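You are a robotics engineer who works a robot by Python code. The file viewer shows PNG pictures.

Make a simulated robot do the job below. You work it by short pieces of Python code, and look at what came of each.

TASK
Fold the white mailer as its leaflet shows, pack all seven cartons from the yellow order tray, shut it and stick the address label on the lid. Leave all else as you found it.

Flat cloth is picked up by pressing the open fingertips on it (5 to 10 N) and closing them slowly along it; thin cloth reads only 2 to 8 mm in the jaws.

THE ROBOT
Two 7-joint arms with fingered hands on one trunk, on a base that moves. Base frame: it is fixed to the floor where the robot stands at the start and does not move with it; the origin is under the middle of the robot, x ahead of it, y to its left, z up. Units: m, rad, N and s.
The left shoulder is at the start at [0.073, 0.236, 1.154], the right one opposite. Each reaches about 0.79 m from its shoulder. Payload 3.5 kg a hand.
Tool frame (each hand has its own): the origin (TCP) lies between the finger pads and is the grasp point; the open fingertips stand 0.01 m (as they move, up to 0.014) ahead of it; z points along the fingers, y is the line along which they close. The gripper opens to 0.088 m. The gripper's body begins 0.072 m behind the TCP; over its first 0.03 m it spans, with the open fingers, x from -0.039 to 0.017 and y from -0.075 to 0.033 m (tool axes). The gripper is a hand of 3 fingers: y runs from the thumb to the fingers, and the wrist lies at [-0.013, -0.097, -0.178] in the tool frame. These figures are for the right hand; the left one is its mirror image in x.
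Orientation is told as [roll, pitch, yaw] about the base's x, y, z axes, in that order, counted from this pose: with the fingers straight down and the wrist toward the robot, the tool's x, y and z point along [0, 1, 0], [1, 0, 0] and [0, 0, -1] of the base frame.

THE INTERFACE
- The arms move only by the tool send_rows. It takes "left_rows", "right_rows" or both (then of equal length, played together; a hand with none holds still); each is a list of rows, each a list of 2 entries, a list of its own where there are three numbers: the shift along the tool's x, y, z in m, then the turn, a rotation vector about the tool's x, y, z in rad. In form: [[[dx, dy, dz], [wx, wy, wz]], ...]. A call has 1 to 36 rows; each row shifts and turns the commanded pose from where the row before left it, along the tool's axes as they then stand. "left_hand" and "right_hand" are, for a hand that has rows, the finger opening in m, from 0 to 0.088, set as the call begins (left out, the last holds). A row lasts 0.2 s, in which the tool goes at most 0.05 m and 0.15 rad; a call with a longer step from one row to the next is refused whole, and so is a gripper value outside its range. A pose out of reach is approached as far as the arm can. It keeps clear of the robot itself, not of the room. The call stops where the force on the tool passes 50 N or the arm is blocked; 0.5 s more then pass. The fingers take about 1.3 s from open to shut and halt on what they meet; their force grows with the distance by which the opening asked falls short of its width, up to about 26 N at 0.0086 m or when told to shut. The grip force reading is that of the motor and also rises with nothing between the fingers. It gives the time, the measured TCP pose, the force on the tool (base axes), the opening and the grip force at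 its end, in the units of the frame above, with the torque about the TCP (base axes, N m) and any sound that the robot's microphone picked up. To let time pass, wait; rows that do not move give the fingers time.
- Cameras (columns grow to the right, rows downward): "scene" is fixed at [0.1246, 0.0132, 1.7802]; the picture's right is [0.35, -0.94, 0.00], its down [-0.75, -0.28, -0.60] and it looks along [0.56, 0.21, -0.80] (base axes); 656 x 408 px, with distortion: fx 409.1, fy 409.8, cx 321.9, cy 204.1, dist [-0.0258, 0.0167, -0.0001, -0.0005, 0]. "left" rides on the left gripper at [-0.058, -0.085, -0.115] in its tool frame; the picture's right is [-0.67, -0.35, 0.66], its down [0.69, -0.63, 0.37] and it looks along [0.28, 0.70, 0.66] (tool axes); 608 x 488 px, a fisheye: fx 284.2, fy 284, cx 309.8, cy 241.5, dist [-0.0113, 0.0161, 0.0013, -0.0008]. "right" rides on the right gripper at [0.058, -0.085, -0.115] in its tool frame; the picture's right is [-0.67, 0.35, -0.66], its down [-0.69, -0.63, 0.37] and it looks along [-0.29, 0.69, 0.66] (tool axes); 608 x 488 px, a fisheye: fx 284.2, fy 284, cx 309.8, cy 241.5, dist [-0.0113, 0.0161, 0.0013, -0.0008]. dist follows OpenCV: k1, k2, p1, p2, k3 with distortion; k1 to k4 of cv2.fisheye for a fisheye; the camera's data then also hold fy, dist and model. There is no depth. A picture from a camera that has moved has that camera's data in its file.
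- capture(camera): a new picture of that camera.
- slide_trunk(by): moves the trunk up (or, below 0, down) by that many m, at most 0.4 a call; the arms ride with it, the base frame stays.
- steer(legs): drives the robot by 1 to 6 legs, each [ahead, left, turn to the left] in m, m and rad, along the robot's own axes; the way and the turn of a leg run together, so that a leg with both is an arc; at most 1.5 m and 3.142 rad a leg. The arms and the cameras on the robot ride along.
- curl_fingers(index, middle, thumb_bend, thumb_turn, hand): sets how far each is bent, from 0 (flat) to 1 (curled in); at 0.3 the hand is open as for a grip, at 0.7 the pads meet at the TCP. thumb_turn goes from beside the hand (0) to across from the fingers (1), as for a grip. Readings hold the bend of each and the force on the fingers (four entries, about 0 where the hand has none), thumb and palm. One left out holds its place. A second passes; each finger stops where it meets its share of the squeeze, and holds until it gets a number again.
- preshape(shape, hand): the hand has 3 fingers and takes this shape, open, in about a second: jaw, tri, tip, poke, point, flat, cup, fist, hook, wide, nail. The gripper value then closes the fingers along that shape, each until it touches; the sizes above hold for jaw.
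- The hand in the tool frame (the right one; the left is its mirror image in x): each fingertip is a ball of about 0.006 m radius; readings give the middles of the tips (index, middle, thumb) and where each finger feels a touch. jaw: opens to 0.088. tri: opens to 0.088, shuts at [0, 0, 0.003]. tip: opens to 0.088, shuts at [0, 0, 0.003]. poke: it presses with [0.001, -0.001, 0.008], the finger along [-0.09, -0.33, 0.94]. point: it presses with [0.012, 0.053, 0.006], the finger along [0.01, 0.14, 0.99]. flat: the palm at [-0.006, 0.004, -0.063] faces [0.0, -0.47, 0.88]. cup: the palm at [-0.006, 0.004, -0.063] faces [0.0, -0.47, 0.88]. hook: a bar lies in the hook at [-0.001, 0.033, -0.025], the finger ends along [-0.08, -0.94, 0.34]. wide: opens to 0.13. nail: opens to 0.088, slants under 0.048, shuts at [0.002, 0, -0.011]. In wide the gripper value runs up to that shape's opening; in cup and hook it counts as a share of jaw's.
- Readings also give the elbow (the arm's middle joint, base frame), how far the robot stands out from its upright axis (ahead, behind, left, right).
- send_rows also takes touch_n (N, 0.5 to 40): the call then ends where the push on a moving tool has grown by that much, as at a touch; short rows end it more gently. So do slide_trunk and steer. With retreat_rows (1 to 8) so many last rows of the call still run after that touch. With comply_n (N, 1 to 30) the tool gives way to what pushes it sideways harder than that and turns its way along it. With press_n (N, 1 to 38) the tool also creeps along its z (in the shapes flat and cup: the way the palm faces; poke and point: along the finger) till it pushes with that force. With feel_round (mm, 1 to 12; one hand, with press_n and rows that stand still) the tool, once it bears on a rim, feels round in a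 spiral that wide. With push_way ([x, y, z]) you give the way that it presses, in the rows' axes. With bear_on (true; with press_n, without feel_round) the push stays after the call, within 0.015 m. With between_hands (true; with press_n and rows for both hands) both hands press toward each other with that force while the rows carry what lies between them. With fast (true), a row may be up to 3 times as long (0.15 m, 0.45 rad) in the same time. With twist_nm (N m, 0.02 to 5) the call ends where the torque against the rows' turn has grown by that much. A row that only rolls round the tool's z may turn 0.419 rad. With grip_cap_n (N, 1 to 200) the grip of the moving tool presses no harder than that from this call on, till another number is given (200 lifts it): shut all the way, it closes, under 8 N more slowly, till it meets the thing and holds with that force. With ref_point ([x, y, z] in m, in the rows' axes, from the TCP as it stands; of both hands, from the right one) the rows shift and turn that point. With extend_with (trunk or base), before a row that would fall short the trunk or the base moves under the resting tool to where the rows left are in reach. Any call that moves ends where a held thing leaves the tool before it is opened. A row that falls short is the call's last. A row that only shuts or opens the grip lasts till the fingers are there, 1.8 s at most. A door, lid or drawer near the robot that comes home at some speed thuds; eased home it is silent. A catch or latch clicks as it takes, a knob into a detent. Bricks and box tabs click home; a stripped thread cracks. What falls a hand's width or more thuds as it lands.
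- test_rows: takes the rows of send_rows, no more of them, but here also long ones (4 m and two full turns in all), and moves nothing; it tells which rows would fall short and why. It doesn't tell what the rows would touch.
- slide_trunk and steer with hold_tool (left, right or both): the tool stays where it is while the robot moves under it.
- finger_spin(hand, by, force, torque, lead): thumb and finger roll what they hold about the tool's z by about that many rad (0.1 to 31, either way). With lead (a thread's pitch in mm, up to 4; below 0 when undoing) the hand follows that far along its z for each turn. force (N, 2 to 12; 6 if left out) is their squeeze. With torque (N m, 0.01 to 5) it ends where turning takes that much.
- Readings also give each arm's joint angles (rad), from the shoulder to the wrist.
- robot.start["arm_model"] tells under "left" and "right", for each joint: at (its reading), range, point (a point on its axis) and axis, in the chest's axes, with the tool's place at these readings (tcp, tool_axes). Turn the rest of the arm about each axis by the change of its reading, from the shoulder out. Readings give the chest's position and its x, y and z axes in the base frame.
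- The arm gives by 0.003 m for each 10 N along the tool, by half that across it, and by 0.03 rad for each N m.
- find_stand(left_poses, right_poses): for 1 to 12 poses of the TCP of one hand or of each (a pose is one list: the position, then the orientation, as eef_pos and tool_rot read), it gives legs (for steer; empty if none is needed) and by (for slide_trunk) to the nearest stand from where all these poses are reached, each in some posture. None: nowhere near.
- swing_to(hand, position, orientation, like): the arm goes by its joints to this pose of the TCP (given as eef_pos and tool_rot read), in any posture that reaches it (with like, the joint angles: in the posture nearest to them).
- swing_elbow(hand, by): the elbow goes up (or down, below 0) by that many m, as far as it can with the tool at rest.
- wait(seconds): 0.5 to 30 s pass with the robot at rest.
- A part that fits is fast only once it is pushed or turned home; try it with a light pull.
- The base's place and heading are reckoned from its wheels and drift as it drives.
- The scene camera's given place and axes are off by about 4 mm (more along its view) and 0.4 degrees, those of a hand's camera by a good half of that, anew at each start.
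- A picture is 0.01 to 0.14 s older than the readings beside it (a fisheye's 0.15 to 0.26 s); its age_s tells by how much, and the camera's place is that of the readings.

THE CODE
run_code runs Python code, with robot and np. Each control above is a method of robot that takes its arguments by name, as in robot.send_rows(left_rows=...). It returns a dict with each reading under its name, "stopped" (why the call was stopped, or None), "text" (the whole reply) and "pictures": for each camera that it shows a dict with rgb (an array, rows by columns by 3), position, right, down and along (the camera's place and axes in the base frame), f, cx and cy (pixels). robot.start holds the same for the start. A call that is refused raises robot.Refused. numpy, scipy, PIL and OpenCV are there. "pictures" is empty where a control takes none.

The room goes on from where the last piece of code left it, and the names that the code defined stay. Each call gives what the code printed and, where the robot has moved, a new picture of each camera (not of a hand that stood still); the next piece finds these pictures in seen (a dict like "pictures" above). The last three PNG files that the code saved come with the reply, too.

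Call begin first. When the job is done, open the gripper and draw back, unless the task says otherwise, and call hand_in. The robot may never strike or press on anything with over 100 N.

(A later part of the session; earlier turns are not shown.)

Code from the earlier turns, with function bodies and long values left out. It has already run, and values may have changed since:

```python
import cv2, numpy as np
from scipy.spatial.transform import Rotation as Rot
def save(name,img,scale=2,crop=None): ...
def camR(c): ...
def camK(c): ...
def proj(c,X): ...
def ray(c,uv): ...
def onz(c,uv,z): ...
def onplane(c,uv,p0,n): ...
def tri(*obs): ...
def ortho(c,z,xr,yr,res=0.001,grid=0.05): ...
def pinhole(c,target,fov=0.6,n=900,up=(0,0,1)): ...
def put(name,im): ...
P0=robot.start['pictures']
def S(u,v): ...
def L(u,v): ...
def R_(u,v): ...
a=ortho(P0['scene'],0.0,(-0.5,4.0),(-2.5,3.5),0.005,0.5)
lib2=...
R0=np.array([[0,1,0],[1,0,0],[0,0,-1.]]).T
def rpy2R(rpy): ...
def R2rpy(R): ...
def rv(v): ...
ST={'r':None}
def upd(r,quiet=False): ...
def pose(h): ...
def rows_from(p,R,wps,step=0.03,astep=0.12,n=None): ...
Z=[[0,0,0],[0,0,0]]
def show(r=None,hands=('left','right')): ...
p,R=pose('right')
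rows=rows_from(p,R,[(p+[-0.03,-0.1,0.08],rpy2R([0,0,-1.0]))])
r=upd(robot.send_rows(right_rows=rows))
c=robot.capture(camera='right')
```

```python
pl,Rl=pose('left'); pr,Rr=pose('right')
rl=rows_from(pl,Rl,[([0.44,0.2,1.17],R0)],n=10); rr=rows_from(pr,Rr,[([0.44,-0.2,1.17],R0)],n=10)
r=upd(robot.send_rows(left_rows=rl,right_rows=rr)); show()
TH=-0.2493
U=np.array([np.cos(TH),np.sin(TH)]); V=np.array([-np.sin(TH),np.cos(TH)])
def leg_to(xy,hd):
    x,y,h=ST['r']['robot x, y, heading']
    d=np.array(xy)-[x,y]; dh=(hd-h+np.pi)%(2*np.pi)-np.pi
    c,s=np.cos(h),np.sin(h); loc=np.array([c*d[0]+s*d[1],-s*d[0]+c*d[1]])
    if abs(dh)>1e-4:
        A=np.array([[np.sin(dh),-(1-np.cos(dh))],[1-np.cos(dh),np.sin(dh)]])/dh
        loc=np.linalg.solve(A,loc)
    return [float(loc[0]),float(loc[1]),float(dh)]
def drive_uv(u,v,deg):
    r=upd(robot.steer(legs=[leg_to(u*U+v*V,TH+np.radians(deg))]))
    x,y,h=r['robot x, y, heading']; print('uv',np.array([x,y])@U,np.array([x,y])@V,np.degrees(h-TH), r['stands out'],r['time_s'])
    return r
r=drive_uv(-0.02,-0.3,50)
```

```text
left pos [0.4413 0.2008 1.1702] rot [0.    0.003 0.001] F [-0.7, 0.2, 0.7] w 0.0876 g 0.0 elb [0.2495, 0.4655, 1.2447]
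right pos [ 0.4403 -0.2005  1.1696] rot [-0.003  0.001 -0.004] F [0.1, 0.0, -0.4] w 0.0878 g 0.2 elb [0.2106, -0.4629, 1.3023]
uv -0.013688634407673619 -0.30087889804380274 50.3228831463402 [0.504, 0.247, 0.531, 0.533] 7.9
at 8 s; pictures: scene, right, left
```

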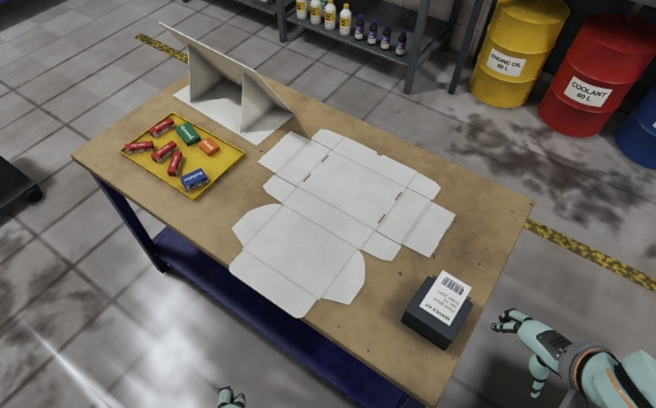

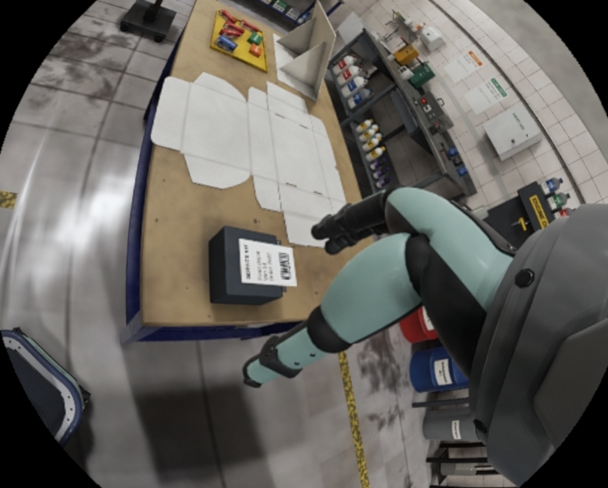

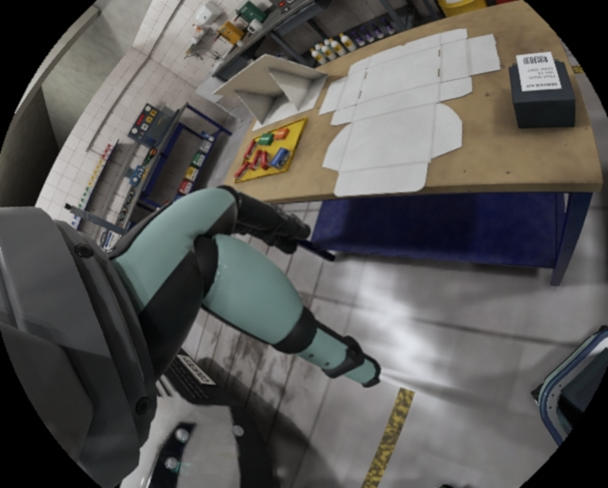

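```python
SC0=seen['scene']
r=drive_uv(0.1,-0.5,90)
r=drive_uv(0.8,-0.5,90)
```

```text
uv 0.09667130741489047 -0.5041338198560931 89.62778789231469 [0.507, 0.247, 0.533, 0.53] 10.3
uv 0.825011251443935 -0.5038240913165151 89.5704921128016 [0.505, 0.246, 0.533, 0.53] 14.4
at 14 s; pictures: scene, right, left
```

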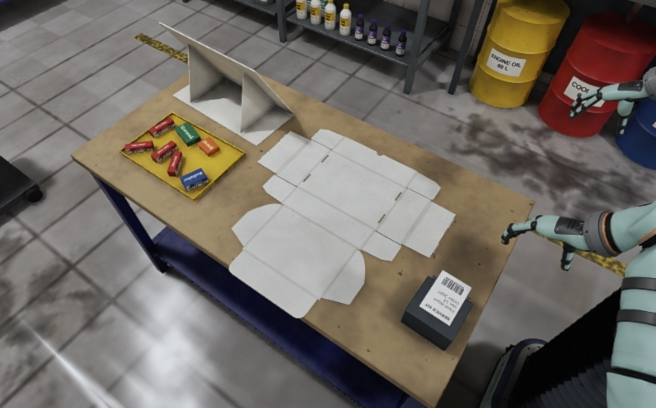

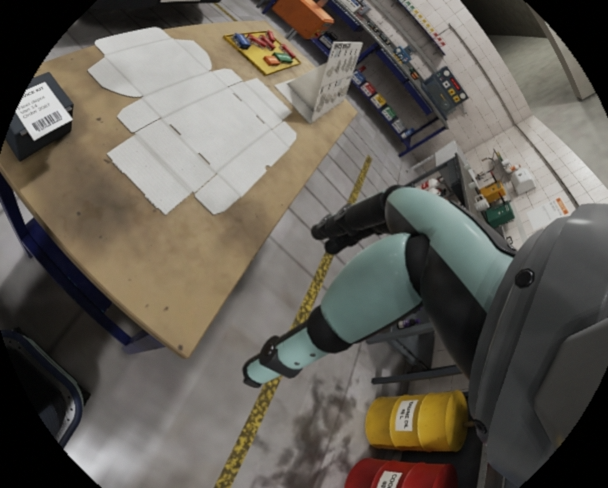

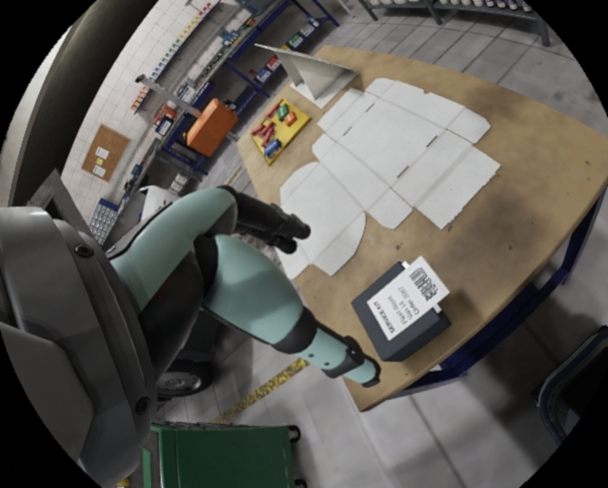

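```python
r=drive_uv(1.45,-0.45,105)
r=drive_uv(1.6,0.0,170)
r=drive_uv(1.62,0.7,180)
```

```text
uv 1.4550907736457876 -0.4454630966206996 105.26953569938615 [0.506, 0.251, 0.533, 0.53] 18.0
uv 1.5941980231823851 0.006428287592766808 171.67534415504855 [0.506, 0.249, 0.531, 0.532] 21.8
uv 1.6171848461903064 0.7093296647204563 180.67078153860248 [0.505, 0.249, 0.533, 0.531] 25.8
at 26 s; pictures: scene, right, left
```

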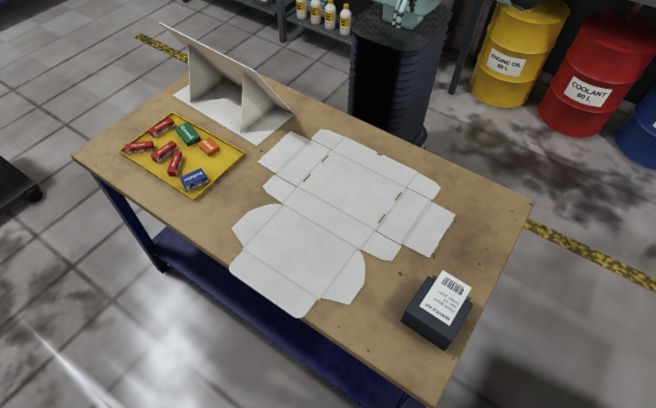

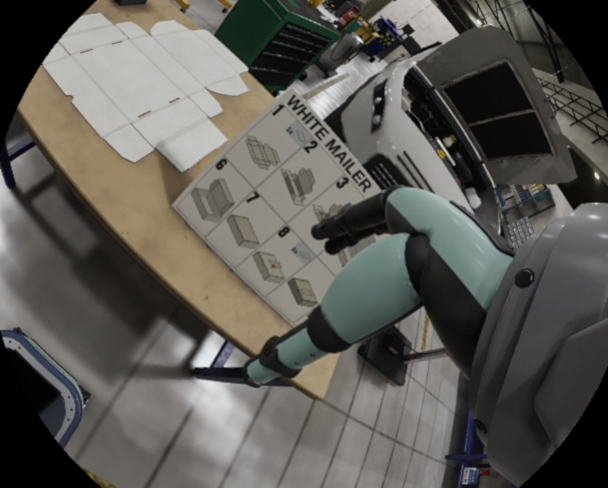

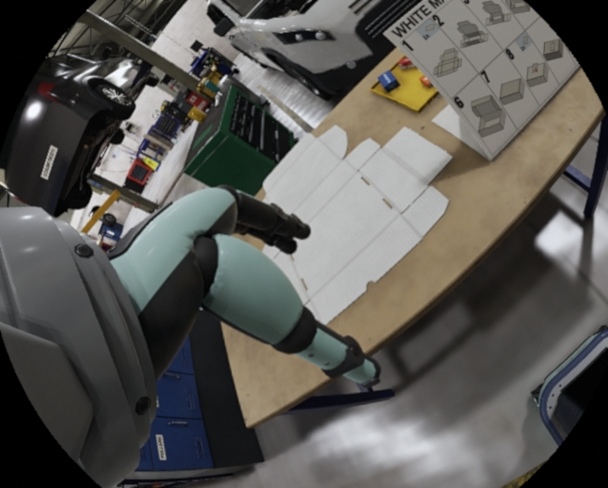

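```python
A=dict(seen)
save('a.png',A['right']['rgb'],4,(150,70,420,350))
save('b.png',A['left']['rgb'],4,(360,0,608,200))
show()
```

```text
left pos [1.2653 0.199  1.1708] rot [-0.002  0.     2.905] F [-0.2, -0.9, -0.5] w 0.0876 g 0.0 elb [1.3873, -0.1033, 1.246]
right pos [1.3607 0.589  1.1691] rot [-0.001  0.001  2.898] F [0.3, 0.3, 0.3] w 0.0878 g 0.0 elb [1.6433, 0.7925, 1.3024]
at 26 s; pictures: a.png, b.png
```

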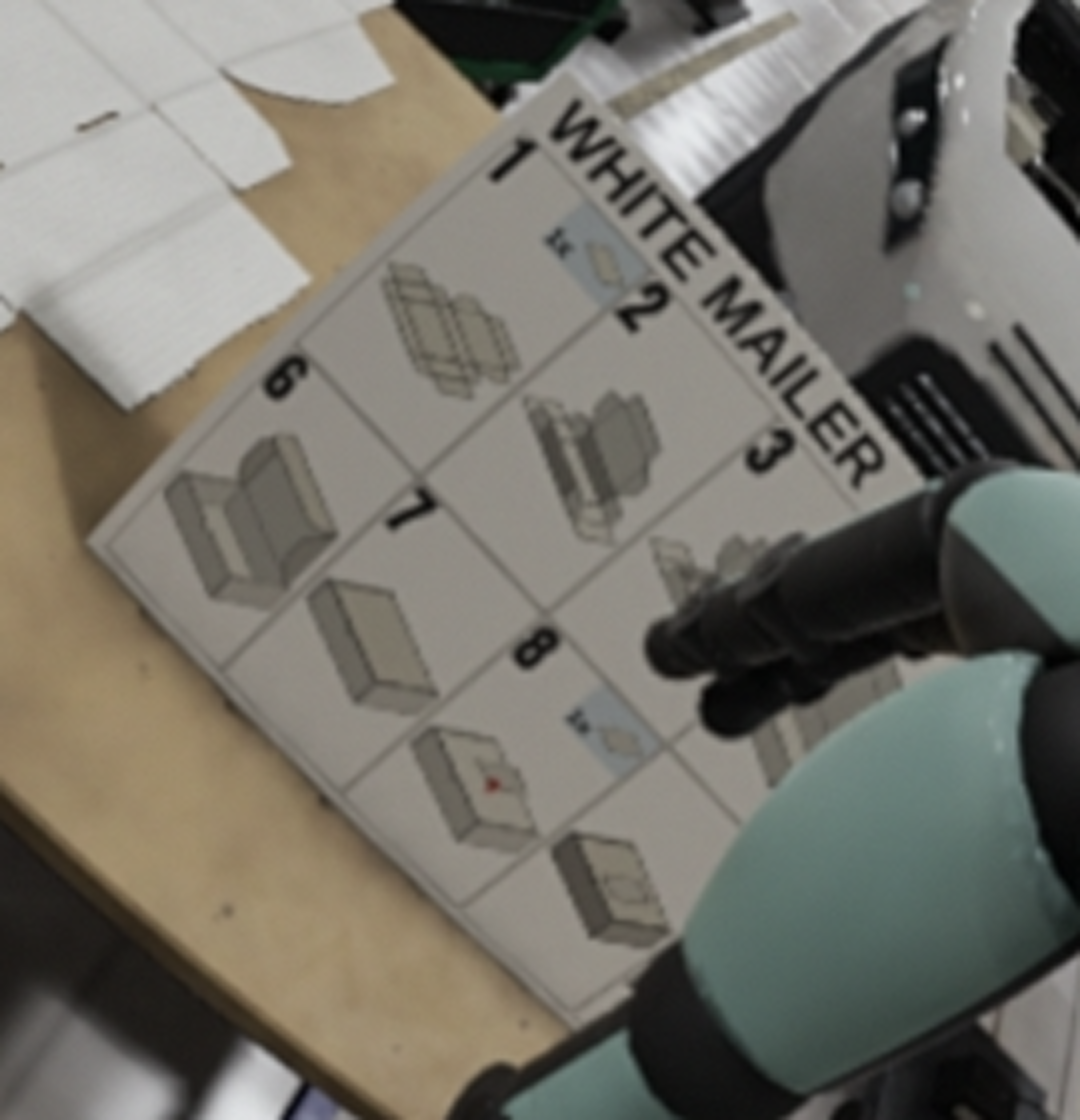

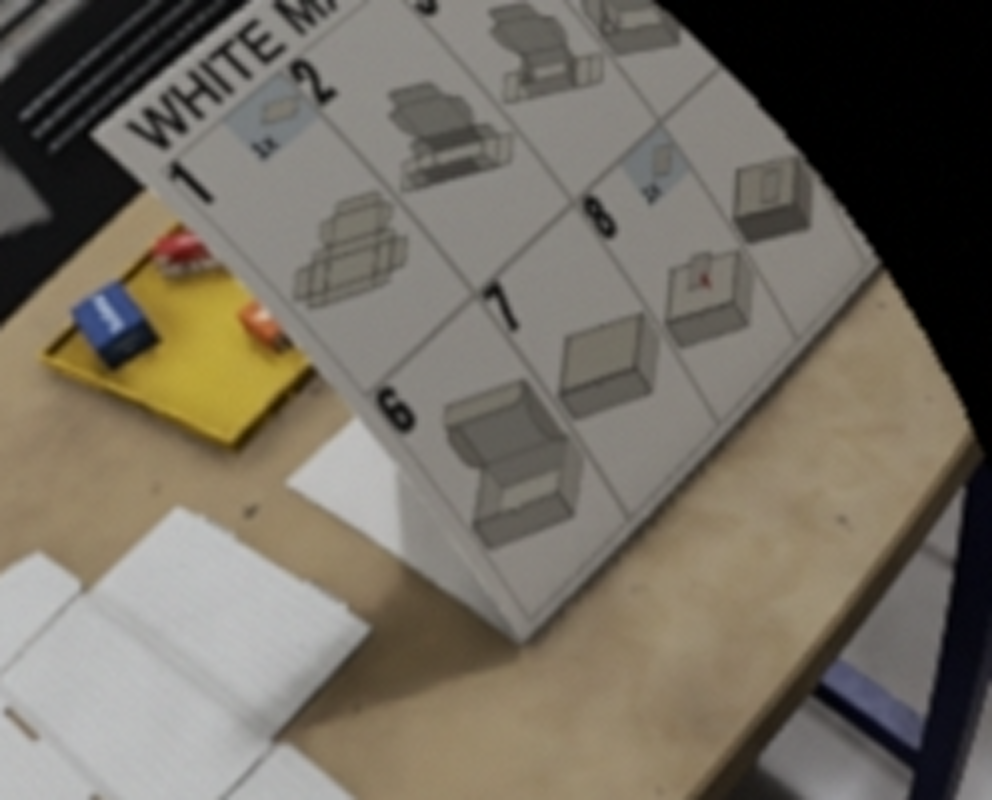

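```python
def ob(c,u,v,x0,y0,s): return (c,np.array([x0+(u+.5)/s-.5,y0+(v+.5)/s-.5]))
pts={}
for n,a,b in [('bl',(90,541),(522,644)),('tl',(567,70),(90,130)),('m12',(420,474),(476,294)),('m23',(546,612),(573,204)),('br',(572,1028),(880,266))]:
    X,e=tri(ob(A['right'],*a,150,70,4),ob(A['left'],*b,360,0,4)); pts[n]=X; print(n,X,e,X[:2]@U,X[:2]@V)
print(onz(SC0,(293,114),0.822), onz(SC0,(293,114),0.822)[:2]@U, onz(SC0,(293,114),0.822)[:2]@V)
```

```text
bl [1.1322 0.5021 0.8264] [0.2, 0.2] 0.973266173735178 0.7659279184037799
tl [0.9909 0.5438 1.0868] [2.0, 1.9] 0.826091126362236 0.7714202696249777
m12 [1.0965 0.6027 0.9513] [0.4, 0.3] 0.9139210300863125 0.8545985372845121
m23 [1.1185 0.6793 0.9501] [0.4, 0.4] 0.9162892071573978 0.9342594469800058
br [1.2354 0.8164 0.8373] [0.3, 0.3] 0.9957755644736871 1.0959730478399363
[1.1199 0.4981 0.822 ] 0.9623302314169657 0.7590405284303476
at 26 s; pictures: none, as the robot has not moved
```

```python
lib3 = r'''
class Frame:
    def __init__(s,o,th): s.o=np.array(o,float); s.th=th
    @property
    def R(s): return rv([0,0,s.th])
    def toW(s,p): return (np.array(p,float)-s.o)@s.R
    def toB(s,p): return np.array(p,float)@s.R.T+s.o
def camW(c,name=None):
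    F=F0 if c['model']=='radial' else FW
    d=dict(c); d['position']=F.toW(c['position'])
    for k in ('right','down','along'): d[k]=np.array(c[k])@F.R
    return d
def cap(n): return camW(robot.capture(camera=n)['pictures'][n])
def poseW(h):
    p,R=pose(h); return FW.toW(p),FW.R.T@R
def E(r=0,p=0,y=0): return rpy2R(np.radians([r,p,y]))
def ft(h,r=None): return np.array((r or ST['r'])[h+'_ft_force'])@FW.R
def tips(h):
    p,R=poseW(h); return p+np.array(ST['r'][h+'_fingertips'])@R.T
def sh(hands=('left','right'),tip=False):
    r=ST['r']
    for h in hands:
        p,R=poseW(h)
        print(h,'p',p,'rpy',np.degrees(R2rpy(R)).round(1),'F',ft(h).round(1),'w',r[h+'_gripper_width'],'g',r[h+'_grasp_force'],'ff',r[h+'_finger forces'],'elb',FW.toW(r[h+'_elbow']).round(2))
        if tip: print('   tips',tips(h).round(4).tolist())
    for l in r['text'].split('\n'):
        if ':' not in l or any(w in l.lower() for w in ('sound','heard','click','thud','short','touch')): print('   >',l)
def mkrows(left=None,right=None,step=0.03,astep=0.12,n=None,hold=0):
    out={}
    W={h:w for h,w in (('left',left),('right',right)) if w is not None}
    cur={h:poseW(h) for h in W}
    m=max(len(w) for w in W.values())
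    for h in W: out[h+'_rows']=[]
    for i in range(m):
        tg={}
        for h,w in W.items():
            t=w[min(i,len(w)-1)]
            tg[h]=(cur[h][0] if t[0] is None else np.array(t[0],float), cur[h][1] if t[1] is None else t[1])
        k=n or max(len(rows_from(*cur[h],[tg[h]],step,astep)) for h in W)
        for h in W:
            out[h+'_rows']+=rows_from(*cur[h],[tg[h]],n=k); cur[h]=tg[h]
    for h in W: out[h+'_rows']+=[Z]*hold
    return out
def test(left=None,right=None,step=0.045,astep=0.14):
    rows=mkrows(left,right,step,astep)
    if len(next(iter(rows.values())))>36: rows=mkrows(left,right,0.15,0.45)
    t=robot.test_rows(**rows)['text']; print('\n'.join(l for l in t.split('\n') if 'fingertips at' not in l)); return t
def go(left=None,right=None,step=0.03,astep=0.12,n=None,hold=0,quiet=False,tip=False,**kw):
    rows=mkrows(left,right,step,astep,n,hold)
    N=len(next(iter(rows.values())))
    nch=int(np.ceil(N/36)); sz=int(np.ceil(N/nch))
    for i in range(0,N,sz):
        r=upd(robot.send_rows(**{k:v[i:i+sz] for k,v in rows.items()},**kw))
        if r.get('stopped'): break
    if not quiet: sh([k[:-5] for k in rows],tip)
    return r
CAMT={'right':(np.array([0.058,-0.085,-0.115]),np.array([[-0.67,0.35,-0.66],[-0.69,-0.63,0.37],[-0.29,0.69,0.66]])),
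      'left':(np.array([-0.058,-0.085,-0.115]),np.array([[-0.67,-0.35,0.66],[0.69,-0.63,0.37],[0.28,0.70,0.66]]))}
def vcam(h,p,R):
    c=dict(robot.start['pictures'][h]); o,M=CAMT[h]
    c['position']=np.array(p)+R@o; c['right'],c['down'],c['along']=(R@M.T).T
    return c
def planeview(c,o,ex,ey,xr,yr,res):
    xs=np.arange(xr[0],xr[1],res); ys=np.arange(yr[1],yr[0],-res)
    X,Y=np.meshgrid(xs,ys)
    uv=proj(c,o+X[...,None]*ex+Y[...,None]*ey).astype(np.float32)
    return cv2.remap(c['rgb'],uv[...,0],uv[...,1],cv2.INTER_CUBIC)
def baseW():
    x,y,h=ST['r']['robot x, y, heading']; p=FW.toW([x,y,0]); return p[0],p[1],np.degrees((h-FW.th+np.pi)%(2*np.pi)-np.pi)
def driveW(x,y,deg=0,**kw):
    b=FW.toB([x,y,0])
    r=upd(robot.steer(legs=[leg_to(b[:2],FW.th+np.radians(deg))],**kw)); print('base',np.round(baseW(),3)); return r
'''
open('lib3.py','w').write(lib3); exec(lib3)
o=0.806*U+0.40*V
F0=Frame([o[0],o[1],0.82],TH+np.pi); FW=Frame([o[0],o[1],0.82],TH+np.pi)
sh(); print(baseW())
LP={k:FW.toW(v) for k,v in pts.items()}; print(LP)
lex=LP['m23']-LP['m12']; lex=LP['br']-LP['bl']; lex[2]=0; lex/=np.linalg.norm(lex)
ley=LP['tl']-LP['bl']; ley-=lex*(ley@lex); ley/=np.linalg.norm(ley); ln=np.cross(lex,ley); print(lex,ley,ln)
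for yaw in (0,-20,-35):
  for pit in (0,15):
    R=E(0,pit,yaw); tgt=LP['m23']; d=0.2
    p=tgt+ln*d-R@CAMT['right'][0]
    hp=p+np.array([[0,0.06,0.01],[0,-0.06,0.01],[-0.024,0.06,0],[0.02,0.06,0]])@R.T
    print(yaw,pit,p,proj(vcam('right',p,R),tgt),((hp-tgt)@ln).min())
```

```text
left p [-0.3711 -0.105   0.3508] rpy [-0.1  0.   0.7] F [-0.   0.9 -0.5] w 0.0876 g 0.0 ff [0.1, 0.1, 0.0, 0.1, 0.0, 0.0] elb [-0.56  0.16  0.43]
right p [-0.3673 -0.5065  0.3491] rpy [-0.1  0.1  0.3] F [-0.2 -0.4  0.3] w 0.0878 g 0.0 ff [0.1, 0.0, 0.1, 0.1, 0.0, 0.0] elb [-0.59 -0.77  0.48]
(np.float64(-0.8111848461903064), np.float64(-0.30932966472045637), np.float64(0.6707815386024762))
{'bl': array([-0.1673, -0.3659,  0.0064]), 'tl': array([-0.0201, -0.3714,  0.2668]), 'm12': array([-0.1079, -0.4546,  0.1313]), 'm23': array([-0.1103, -0.5343,  0.1301]), 'br': array([-0.1898, -0.696 ,  0.0173])}
[-0.068  -0.9977  0.    ] [ 0.491  -0.0335  0.8705] [-0.8685  0.0592  0.4922]
0 0 [-0.199  -0.5804  0.1136] [315.0801 146.9694] 0.009112833619073639
0 15 [-0.2316 -0.5804  0.0955] [372.778   99.3792] 0.02512610989493603
-20 0 [-0.2239 -0.606   0.1136] [251.5966  87.5732] 0.03120504429470103
-20 15 [-0.2546 -0.5948  0.0955] [307.8969  36.9596] 0.04378254645381319
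-35 0 [-0.2476 -0.6187  0.1136] [195.0301  53.2557] 0.0524032825318804
-35 15 [-0.2744 -0.5999  0.0955] [247.8491   2.3857] 0.06172931012811801
at 26 s; pictures: none, as the robot has not moved
```

```python
def leafpose(sx,sy,d,yaw=-30,pit=0):
    R=E(0,pit,yaw); tgt=LP['bl']+lex*sx+ley*sy
    p=tgt+ln*d-R@CAMT['right'][0]
    hp=p+np.array([[0,0.06,0.01],[0,-0.06,0.01],[-0.024,0.06,0],[0.02,0.06,0]])@R.T
    print('clear',((hp-tgt)@ln).min().round(3),'zmin',hp[:,2].min().round(3))
    return p,R
p,R=leafpose(0.12,0.24,0.20)
print(p); test(right=[(p,R)])
go(right=[(p,R)],hold=2)
c1=cap('right')
p,R=leafpose(0.28,0.24,0.20)
go(right=[(p,R)],hold=2)
c2=cap('right')
put('a.png',planeview(c1,LP['bl'],lex,ley,(-0.01,0.35),(0,0.31),0.0003))
put('b.png',planeview(c2,LP['bl'],lex,ley,(0.1,0.46),(0,0.31),0.0003))
```

```text
clear 0.045 zmin 0.189
[-0.1867 -0.5746  0.1988]
every row is in reach
right p [-0.1872 -0.5744  0.198 ] rpy [ -0.2   0.2 -30. ] F [ 0.3 -0.1 -0.2] w 0.0881 g 0.1 ff [0.1, 0.0, 0.1, 0.0, 0.0, 0.0] elb [-0.5  -0.72  0.41]
clear 0.045 zmin 0.189
right p [-0.1964 -0.7345  0.1987] rpy [  0.3   0.  -29.9] F [-1.  -0.1  0.1] w 0.0881 g 0.1 ff [0.0, 0.0, 0.1, 0.0, 0.0, 0.1] elb [-0.56 -0.79  0.41]
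at 30 s; pictures: scene, right, a.png, b.png
```

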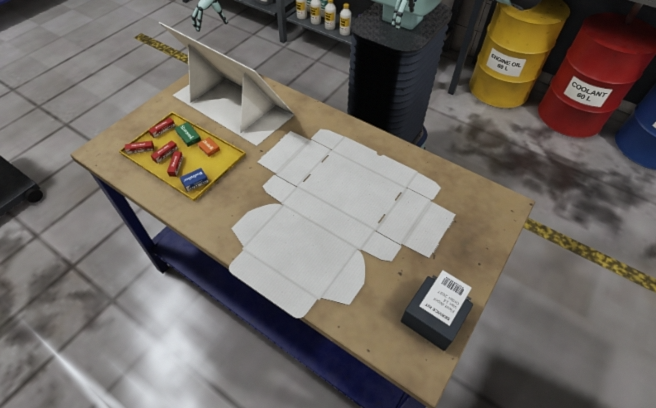

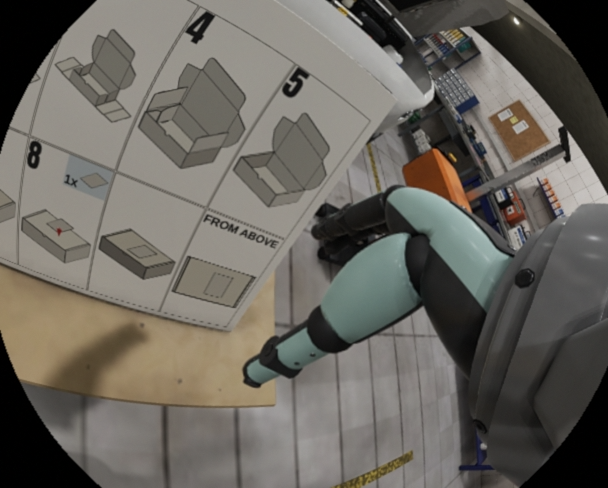

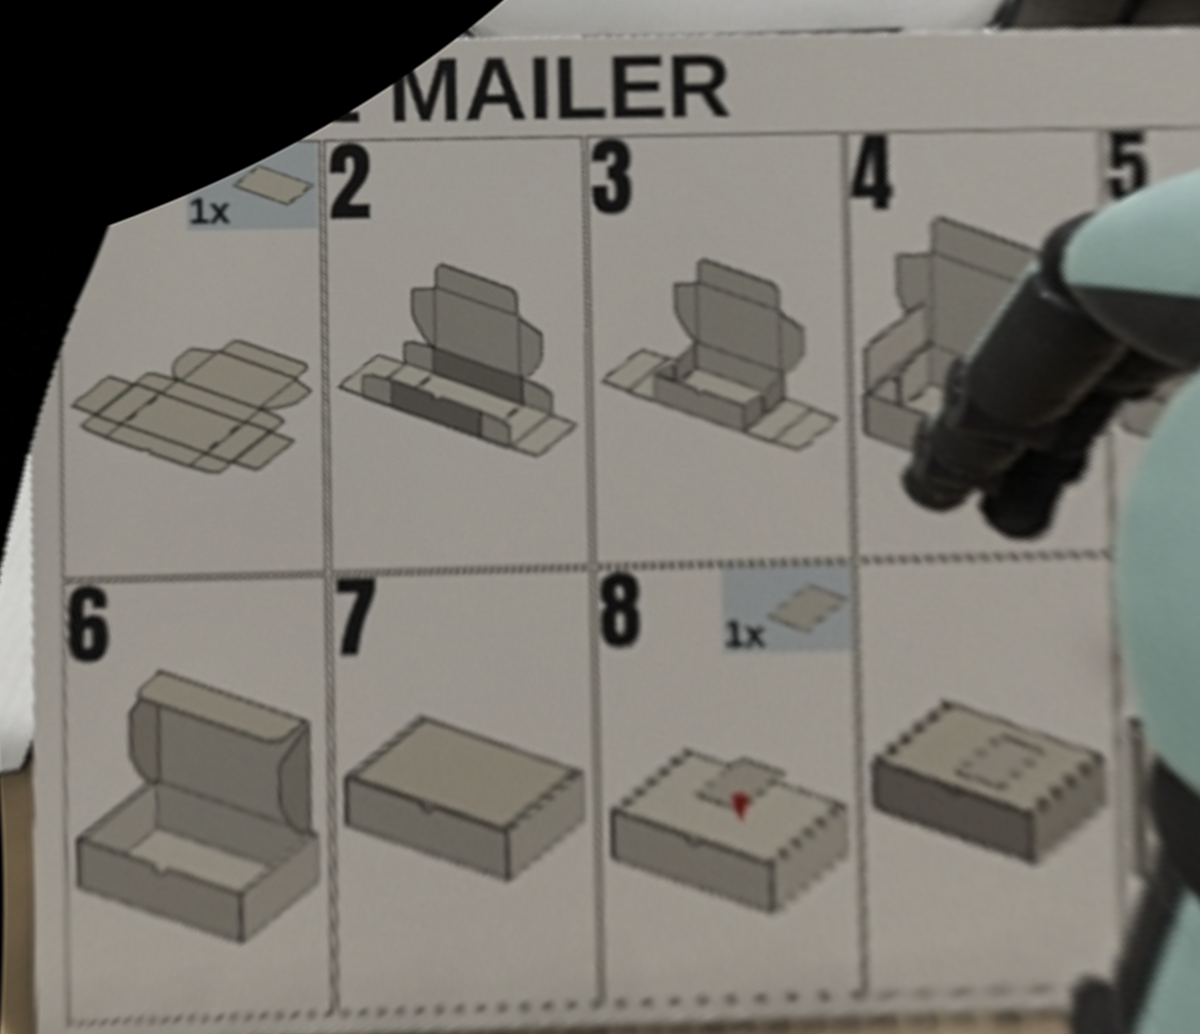

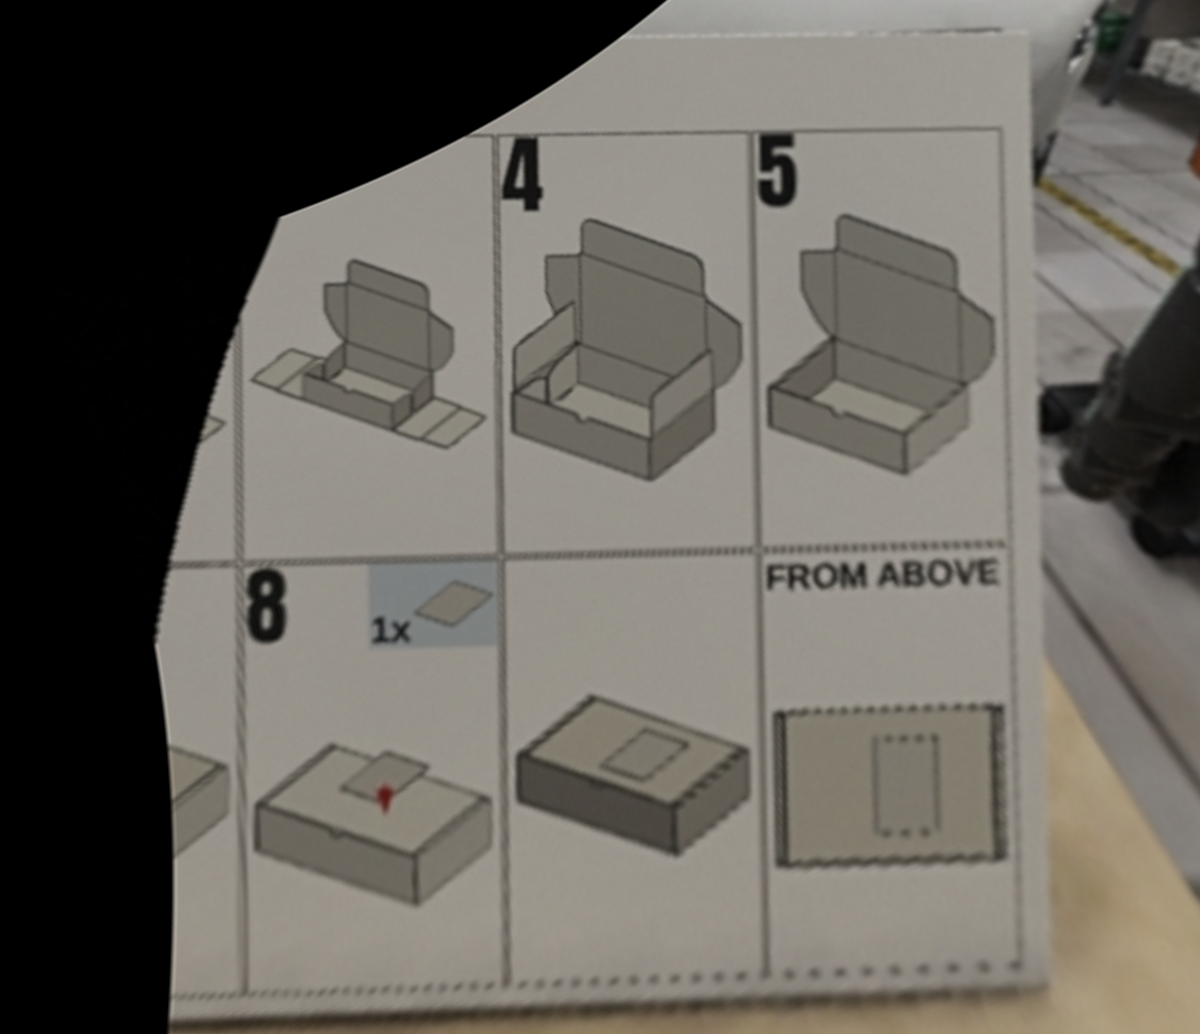

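```python
p,R=leafpose(0.34,0.16,0.19)
go(right=[(p,R)],hold=2)
c3=cap('right')
p,R=leafpose(0.13,0.23,0.19,yaw=-22)
go(right=[(p,R)],hold=2)
c4=cap('right')
put('a.png',planeview(c3,LP['bl'],lex,ley,(0.24,0.42),(0.02,0.16),0.00015))
put('b.png',planeview(c4,LP['bl'],lex,ley,(0.07,0.26),(0.14,0.26),0.00015))
put('c.png',planeview(c2,LP['bl'],lex,ley,(0.24,0.42),(0.14,0.27),0.00015))
```

```text
clear 0.035 zmin 0.114
right p [-0.2341 -0.7923  0.1263] rpy [ -0.3  -0.2 -30. ] F [ 0.5 -0.1 -0.5] w 0.0881 g 0.0 ff [0.1, 0.0, 0.0, 0.0, 0.0, 0.0] elb [-0.6  -0.81  0.38]
clear 0.024 zmin 0.175
right p [-0.1698 -0.5773  0.1855] rpy [  0.5   0.2 -22.1] F [-1.2 -0.  -0.6] w 0.0881 g 0.1 ff [0.0, 0.0, 0.1, 0.0, 0.0, 0.0] elb [-0.5  -0.73  0.4 ]
at 34 s; pictures: scene, right, a.png, b.png, c.png
```

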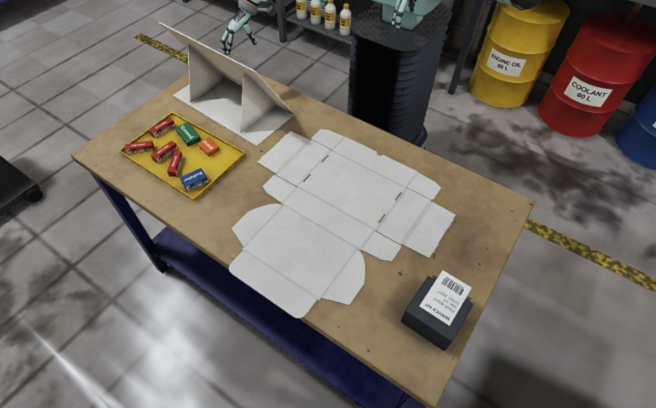

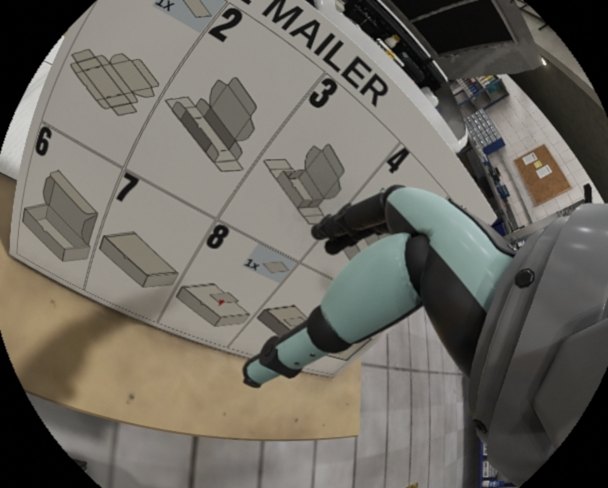

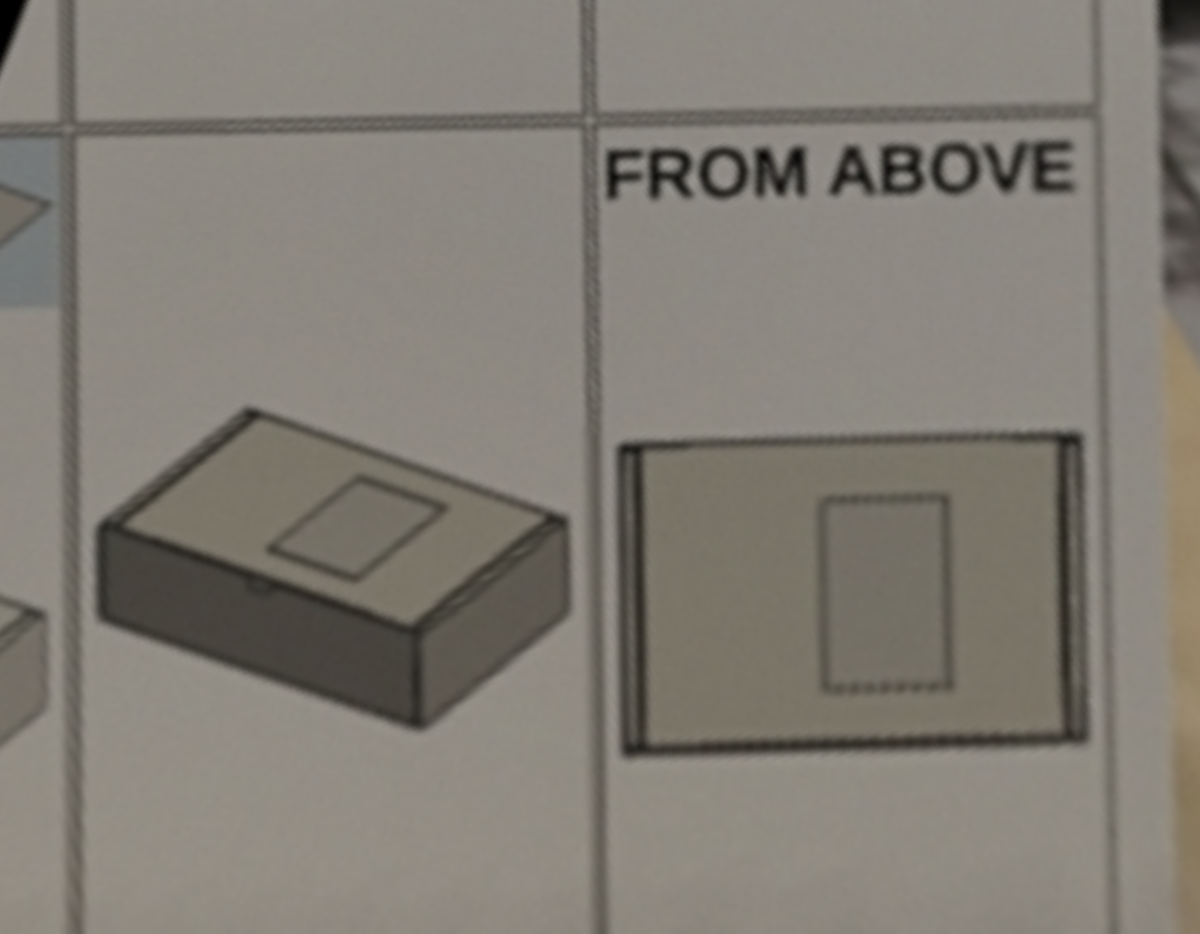

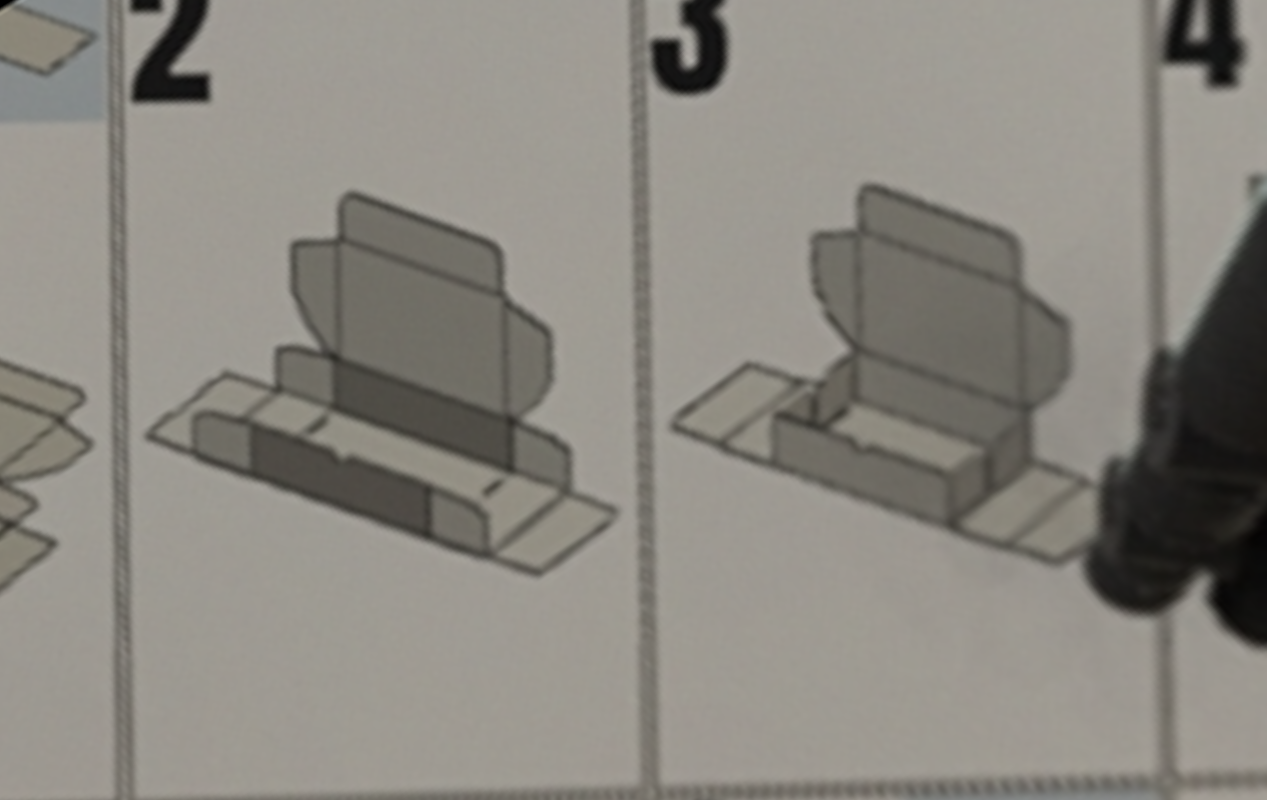

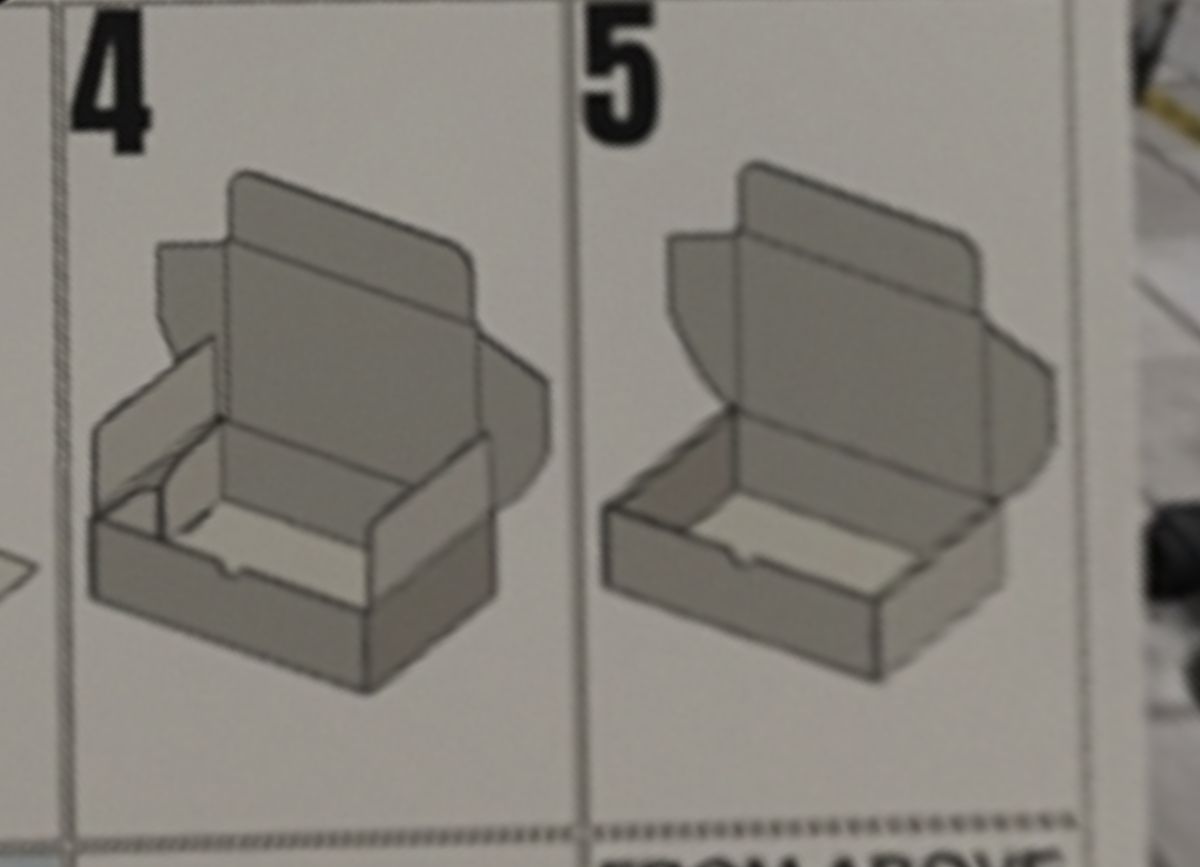

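```python
go(right=[([-0.30,-0.56,0.28],E(0,0,-10)),([-0.37,-0.51,0.33],E(0,0,0))])
driveW(-0.78,0.0,0)
driveW(-0.60,0.0,0)
sh()
```

```text
right p [-0.3699 -0.511   0.3302] rpy [-0.6  0.2  0.1] F [-0.4 -0.  -0.4] w 0.0881 g 0.1 ff [0.0, 0.1, 0.0, 0.1, 0.0, 0.1] elb [-0.59 -0.78  0.48]
base [-0.78   0.007 -0.532]
base [-0.596  0.001  0.442]
left p [-0.1526  0.2034  0.3507] rpy [-0.   0.2  0.4] F [ 0.9 -0.3 -0.4] w 0.0876 g 0.0 ff [0.1, 0.1, 0.0, 0.0, 0.0, 0.0] elb [-0.35  0.47  0.42]
right p [-0.1554 -0.201   0.3309] rpy [-0.4  0.2 -0.1] F [ 0.6 -0.9 -0.2] w 0.0881 g 0.1 ff [0.0, 0.1, 0.0, 0.0, 0.1, 0.0] elb [-0.38 -0.47  0.47]
at 41 s; pictures: scene, right, left
```

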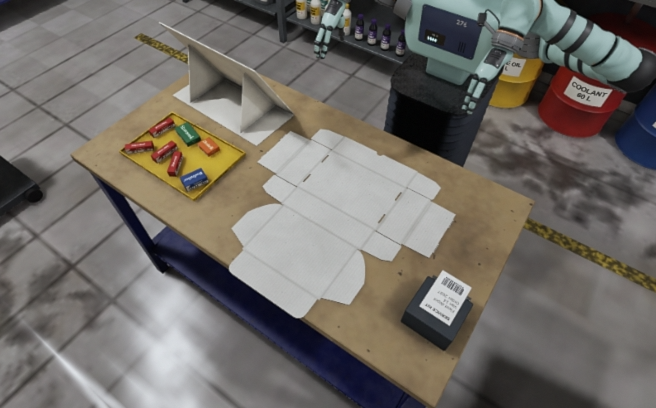

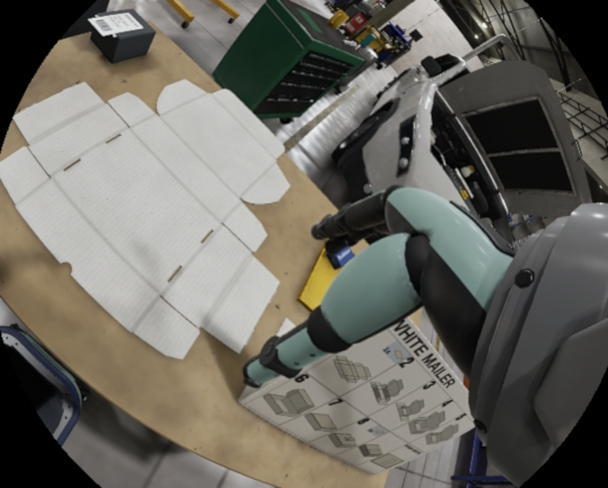

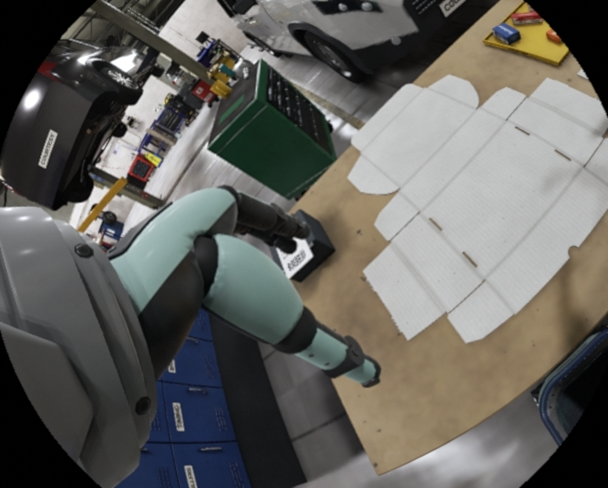

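```python
B={k:camW(v) for k,v in seen.items()}
for n,k in zip('abc',('scene','right','left')):
    put(n+'.png',ortho(B[k],0.003,(-0.29,0.46),(-0.38,0.38),0.0006,0.05))
```

```text
at 41 s; pictures: a.png, b.png, c.png
```

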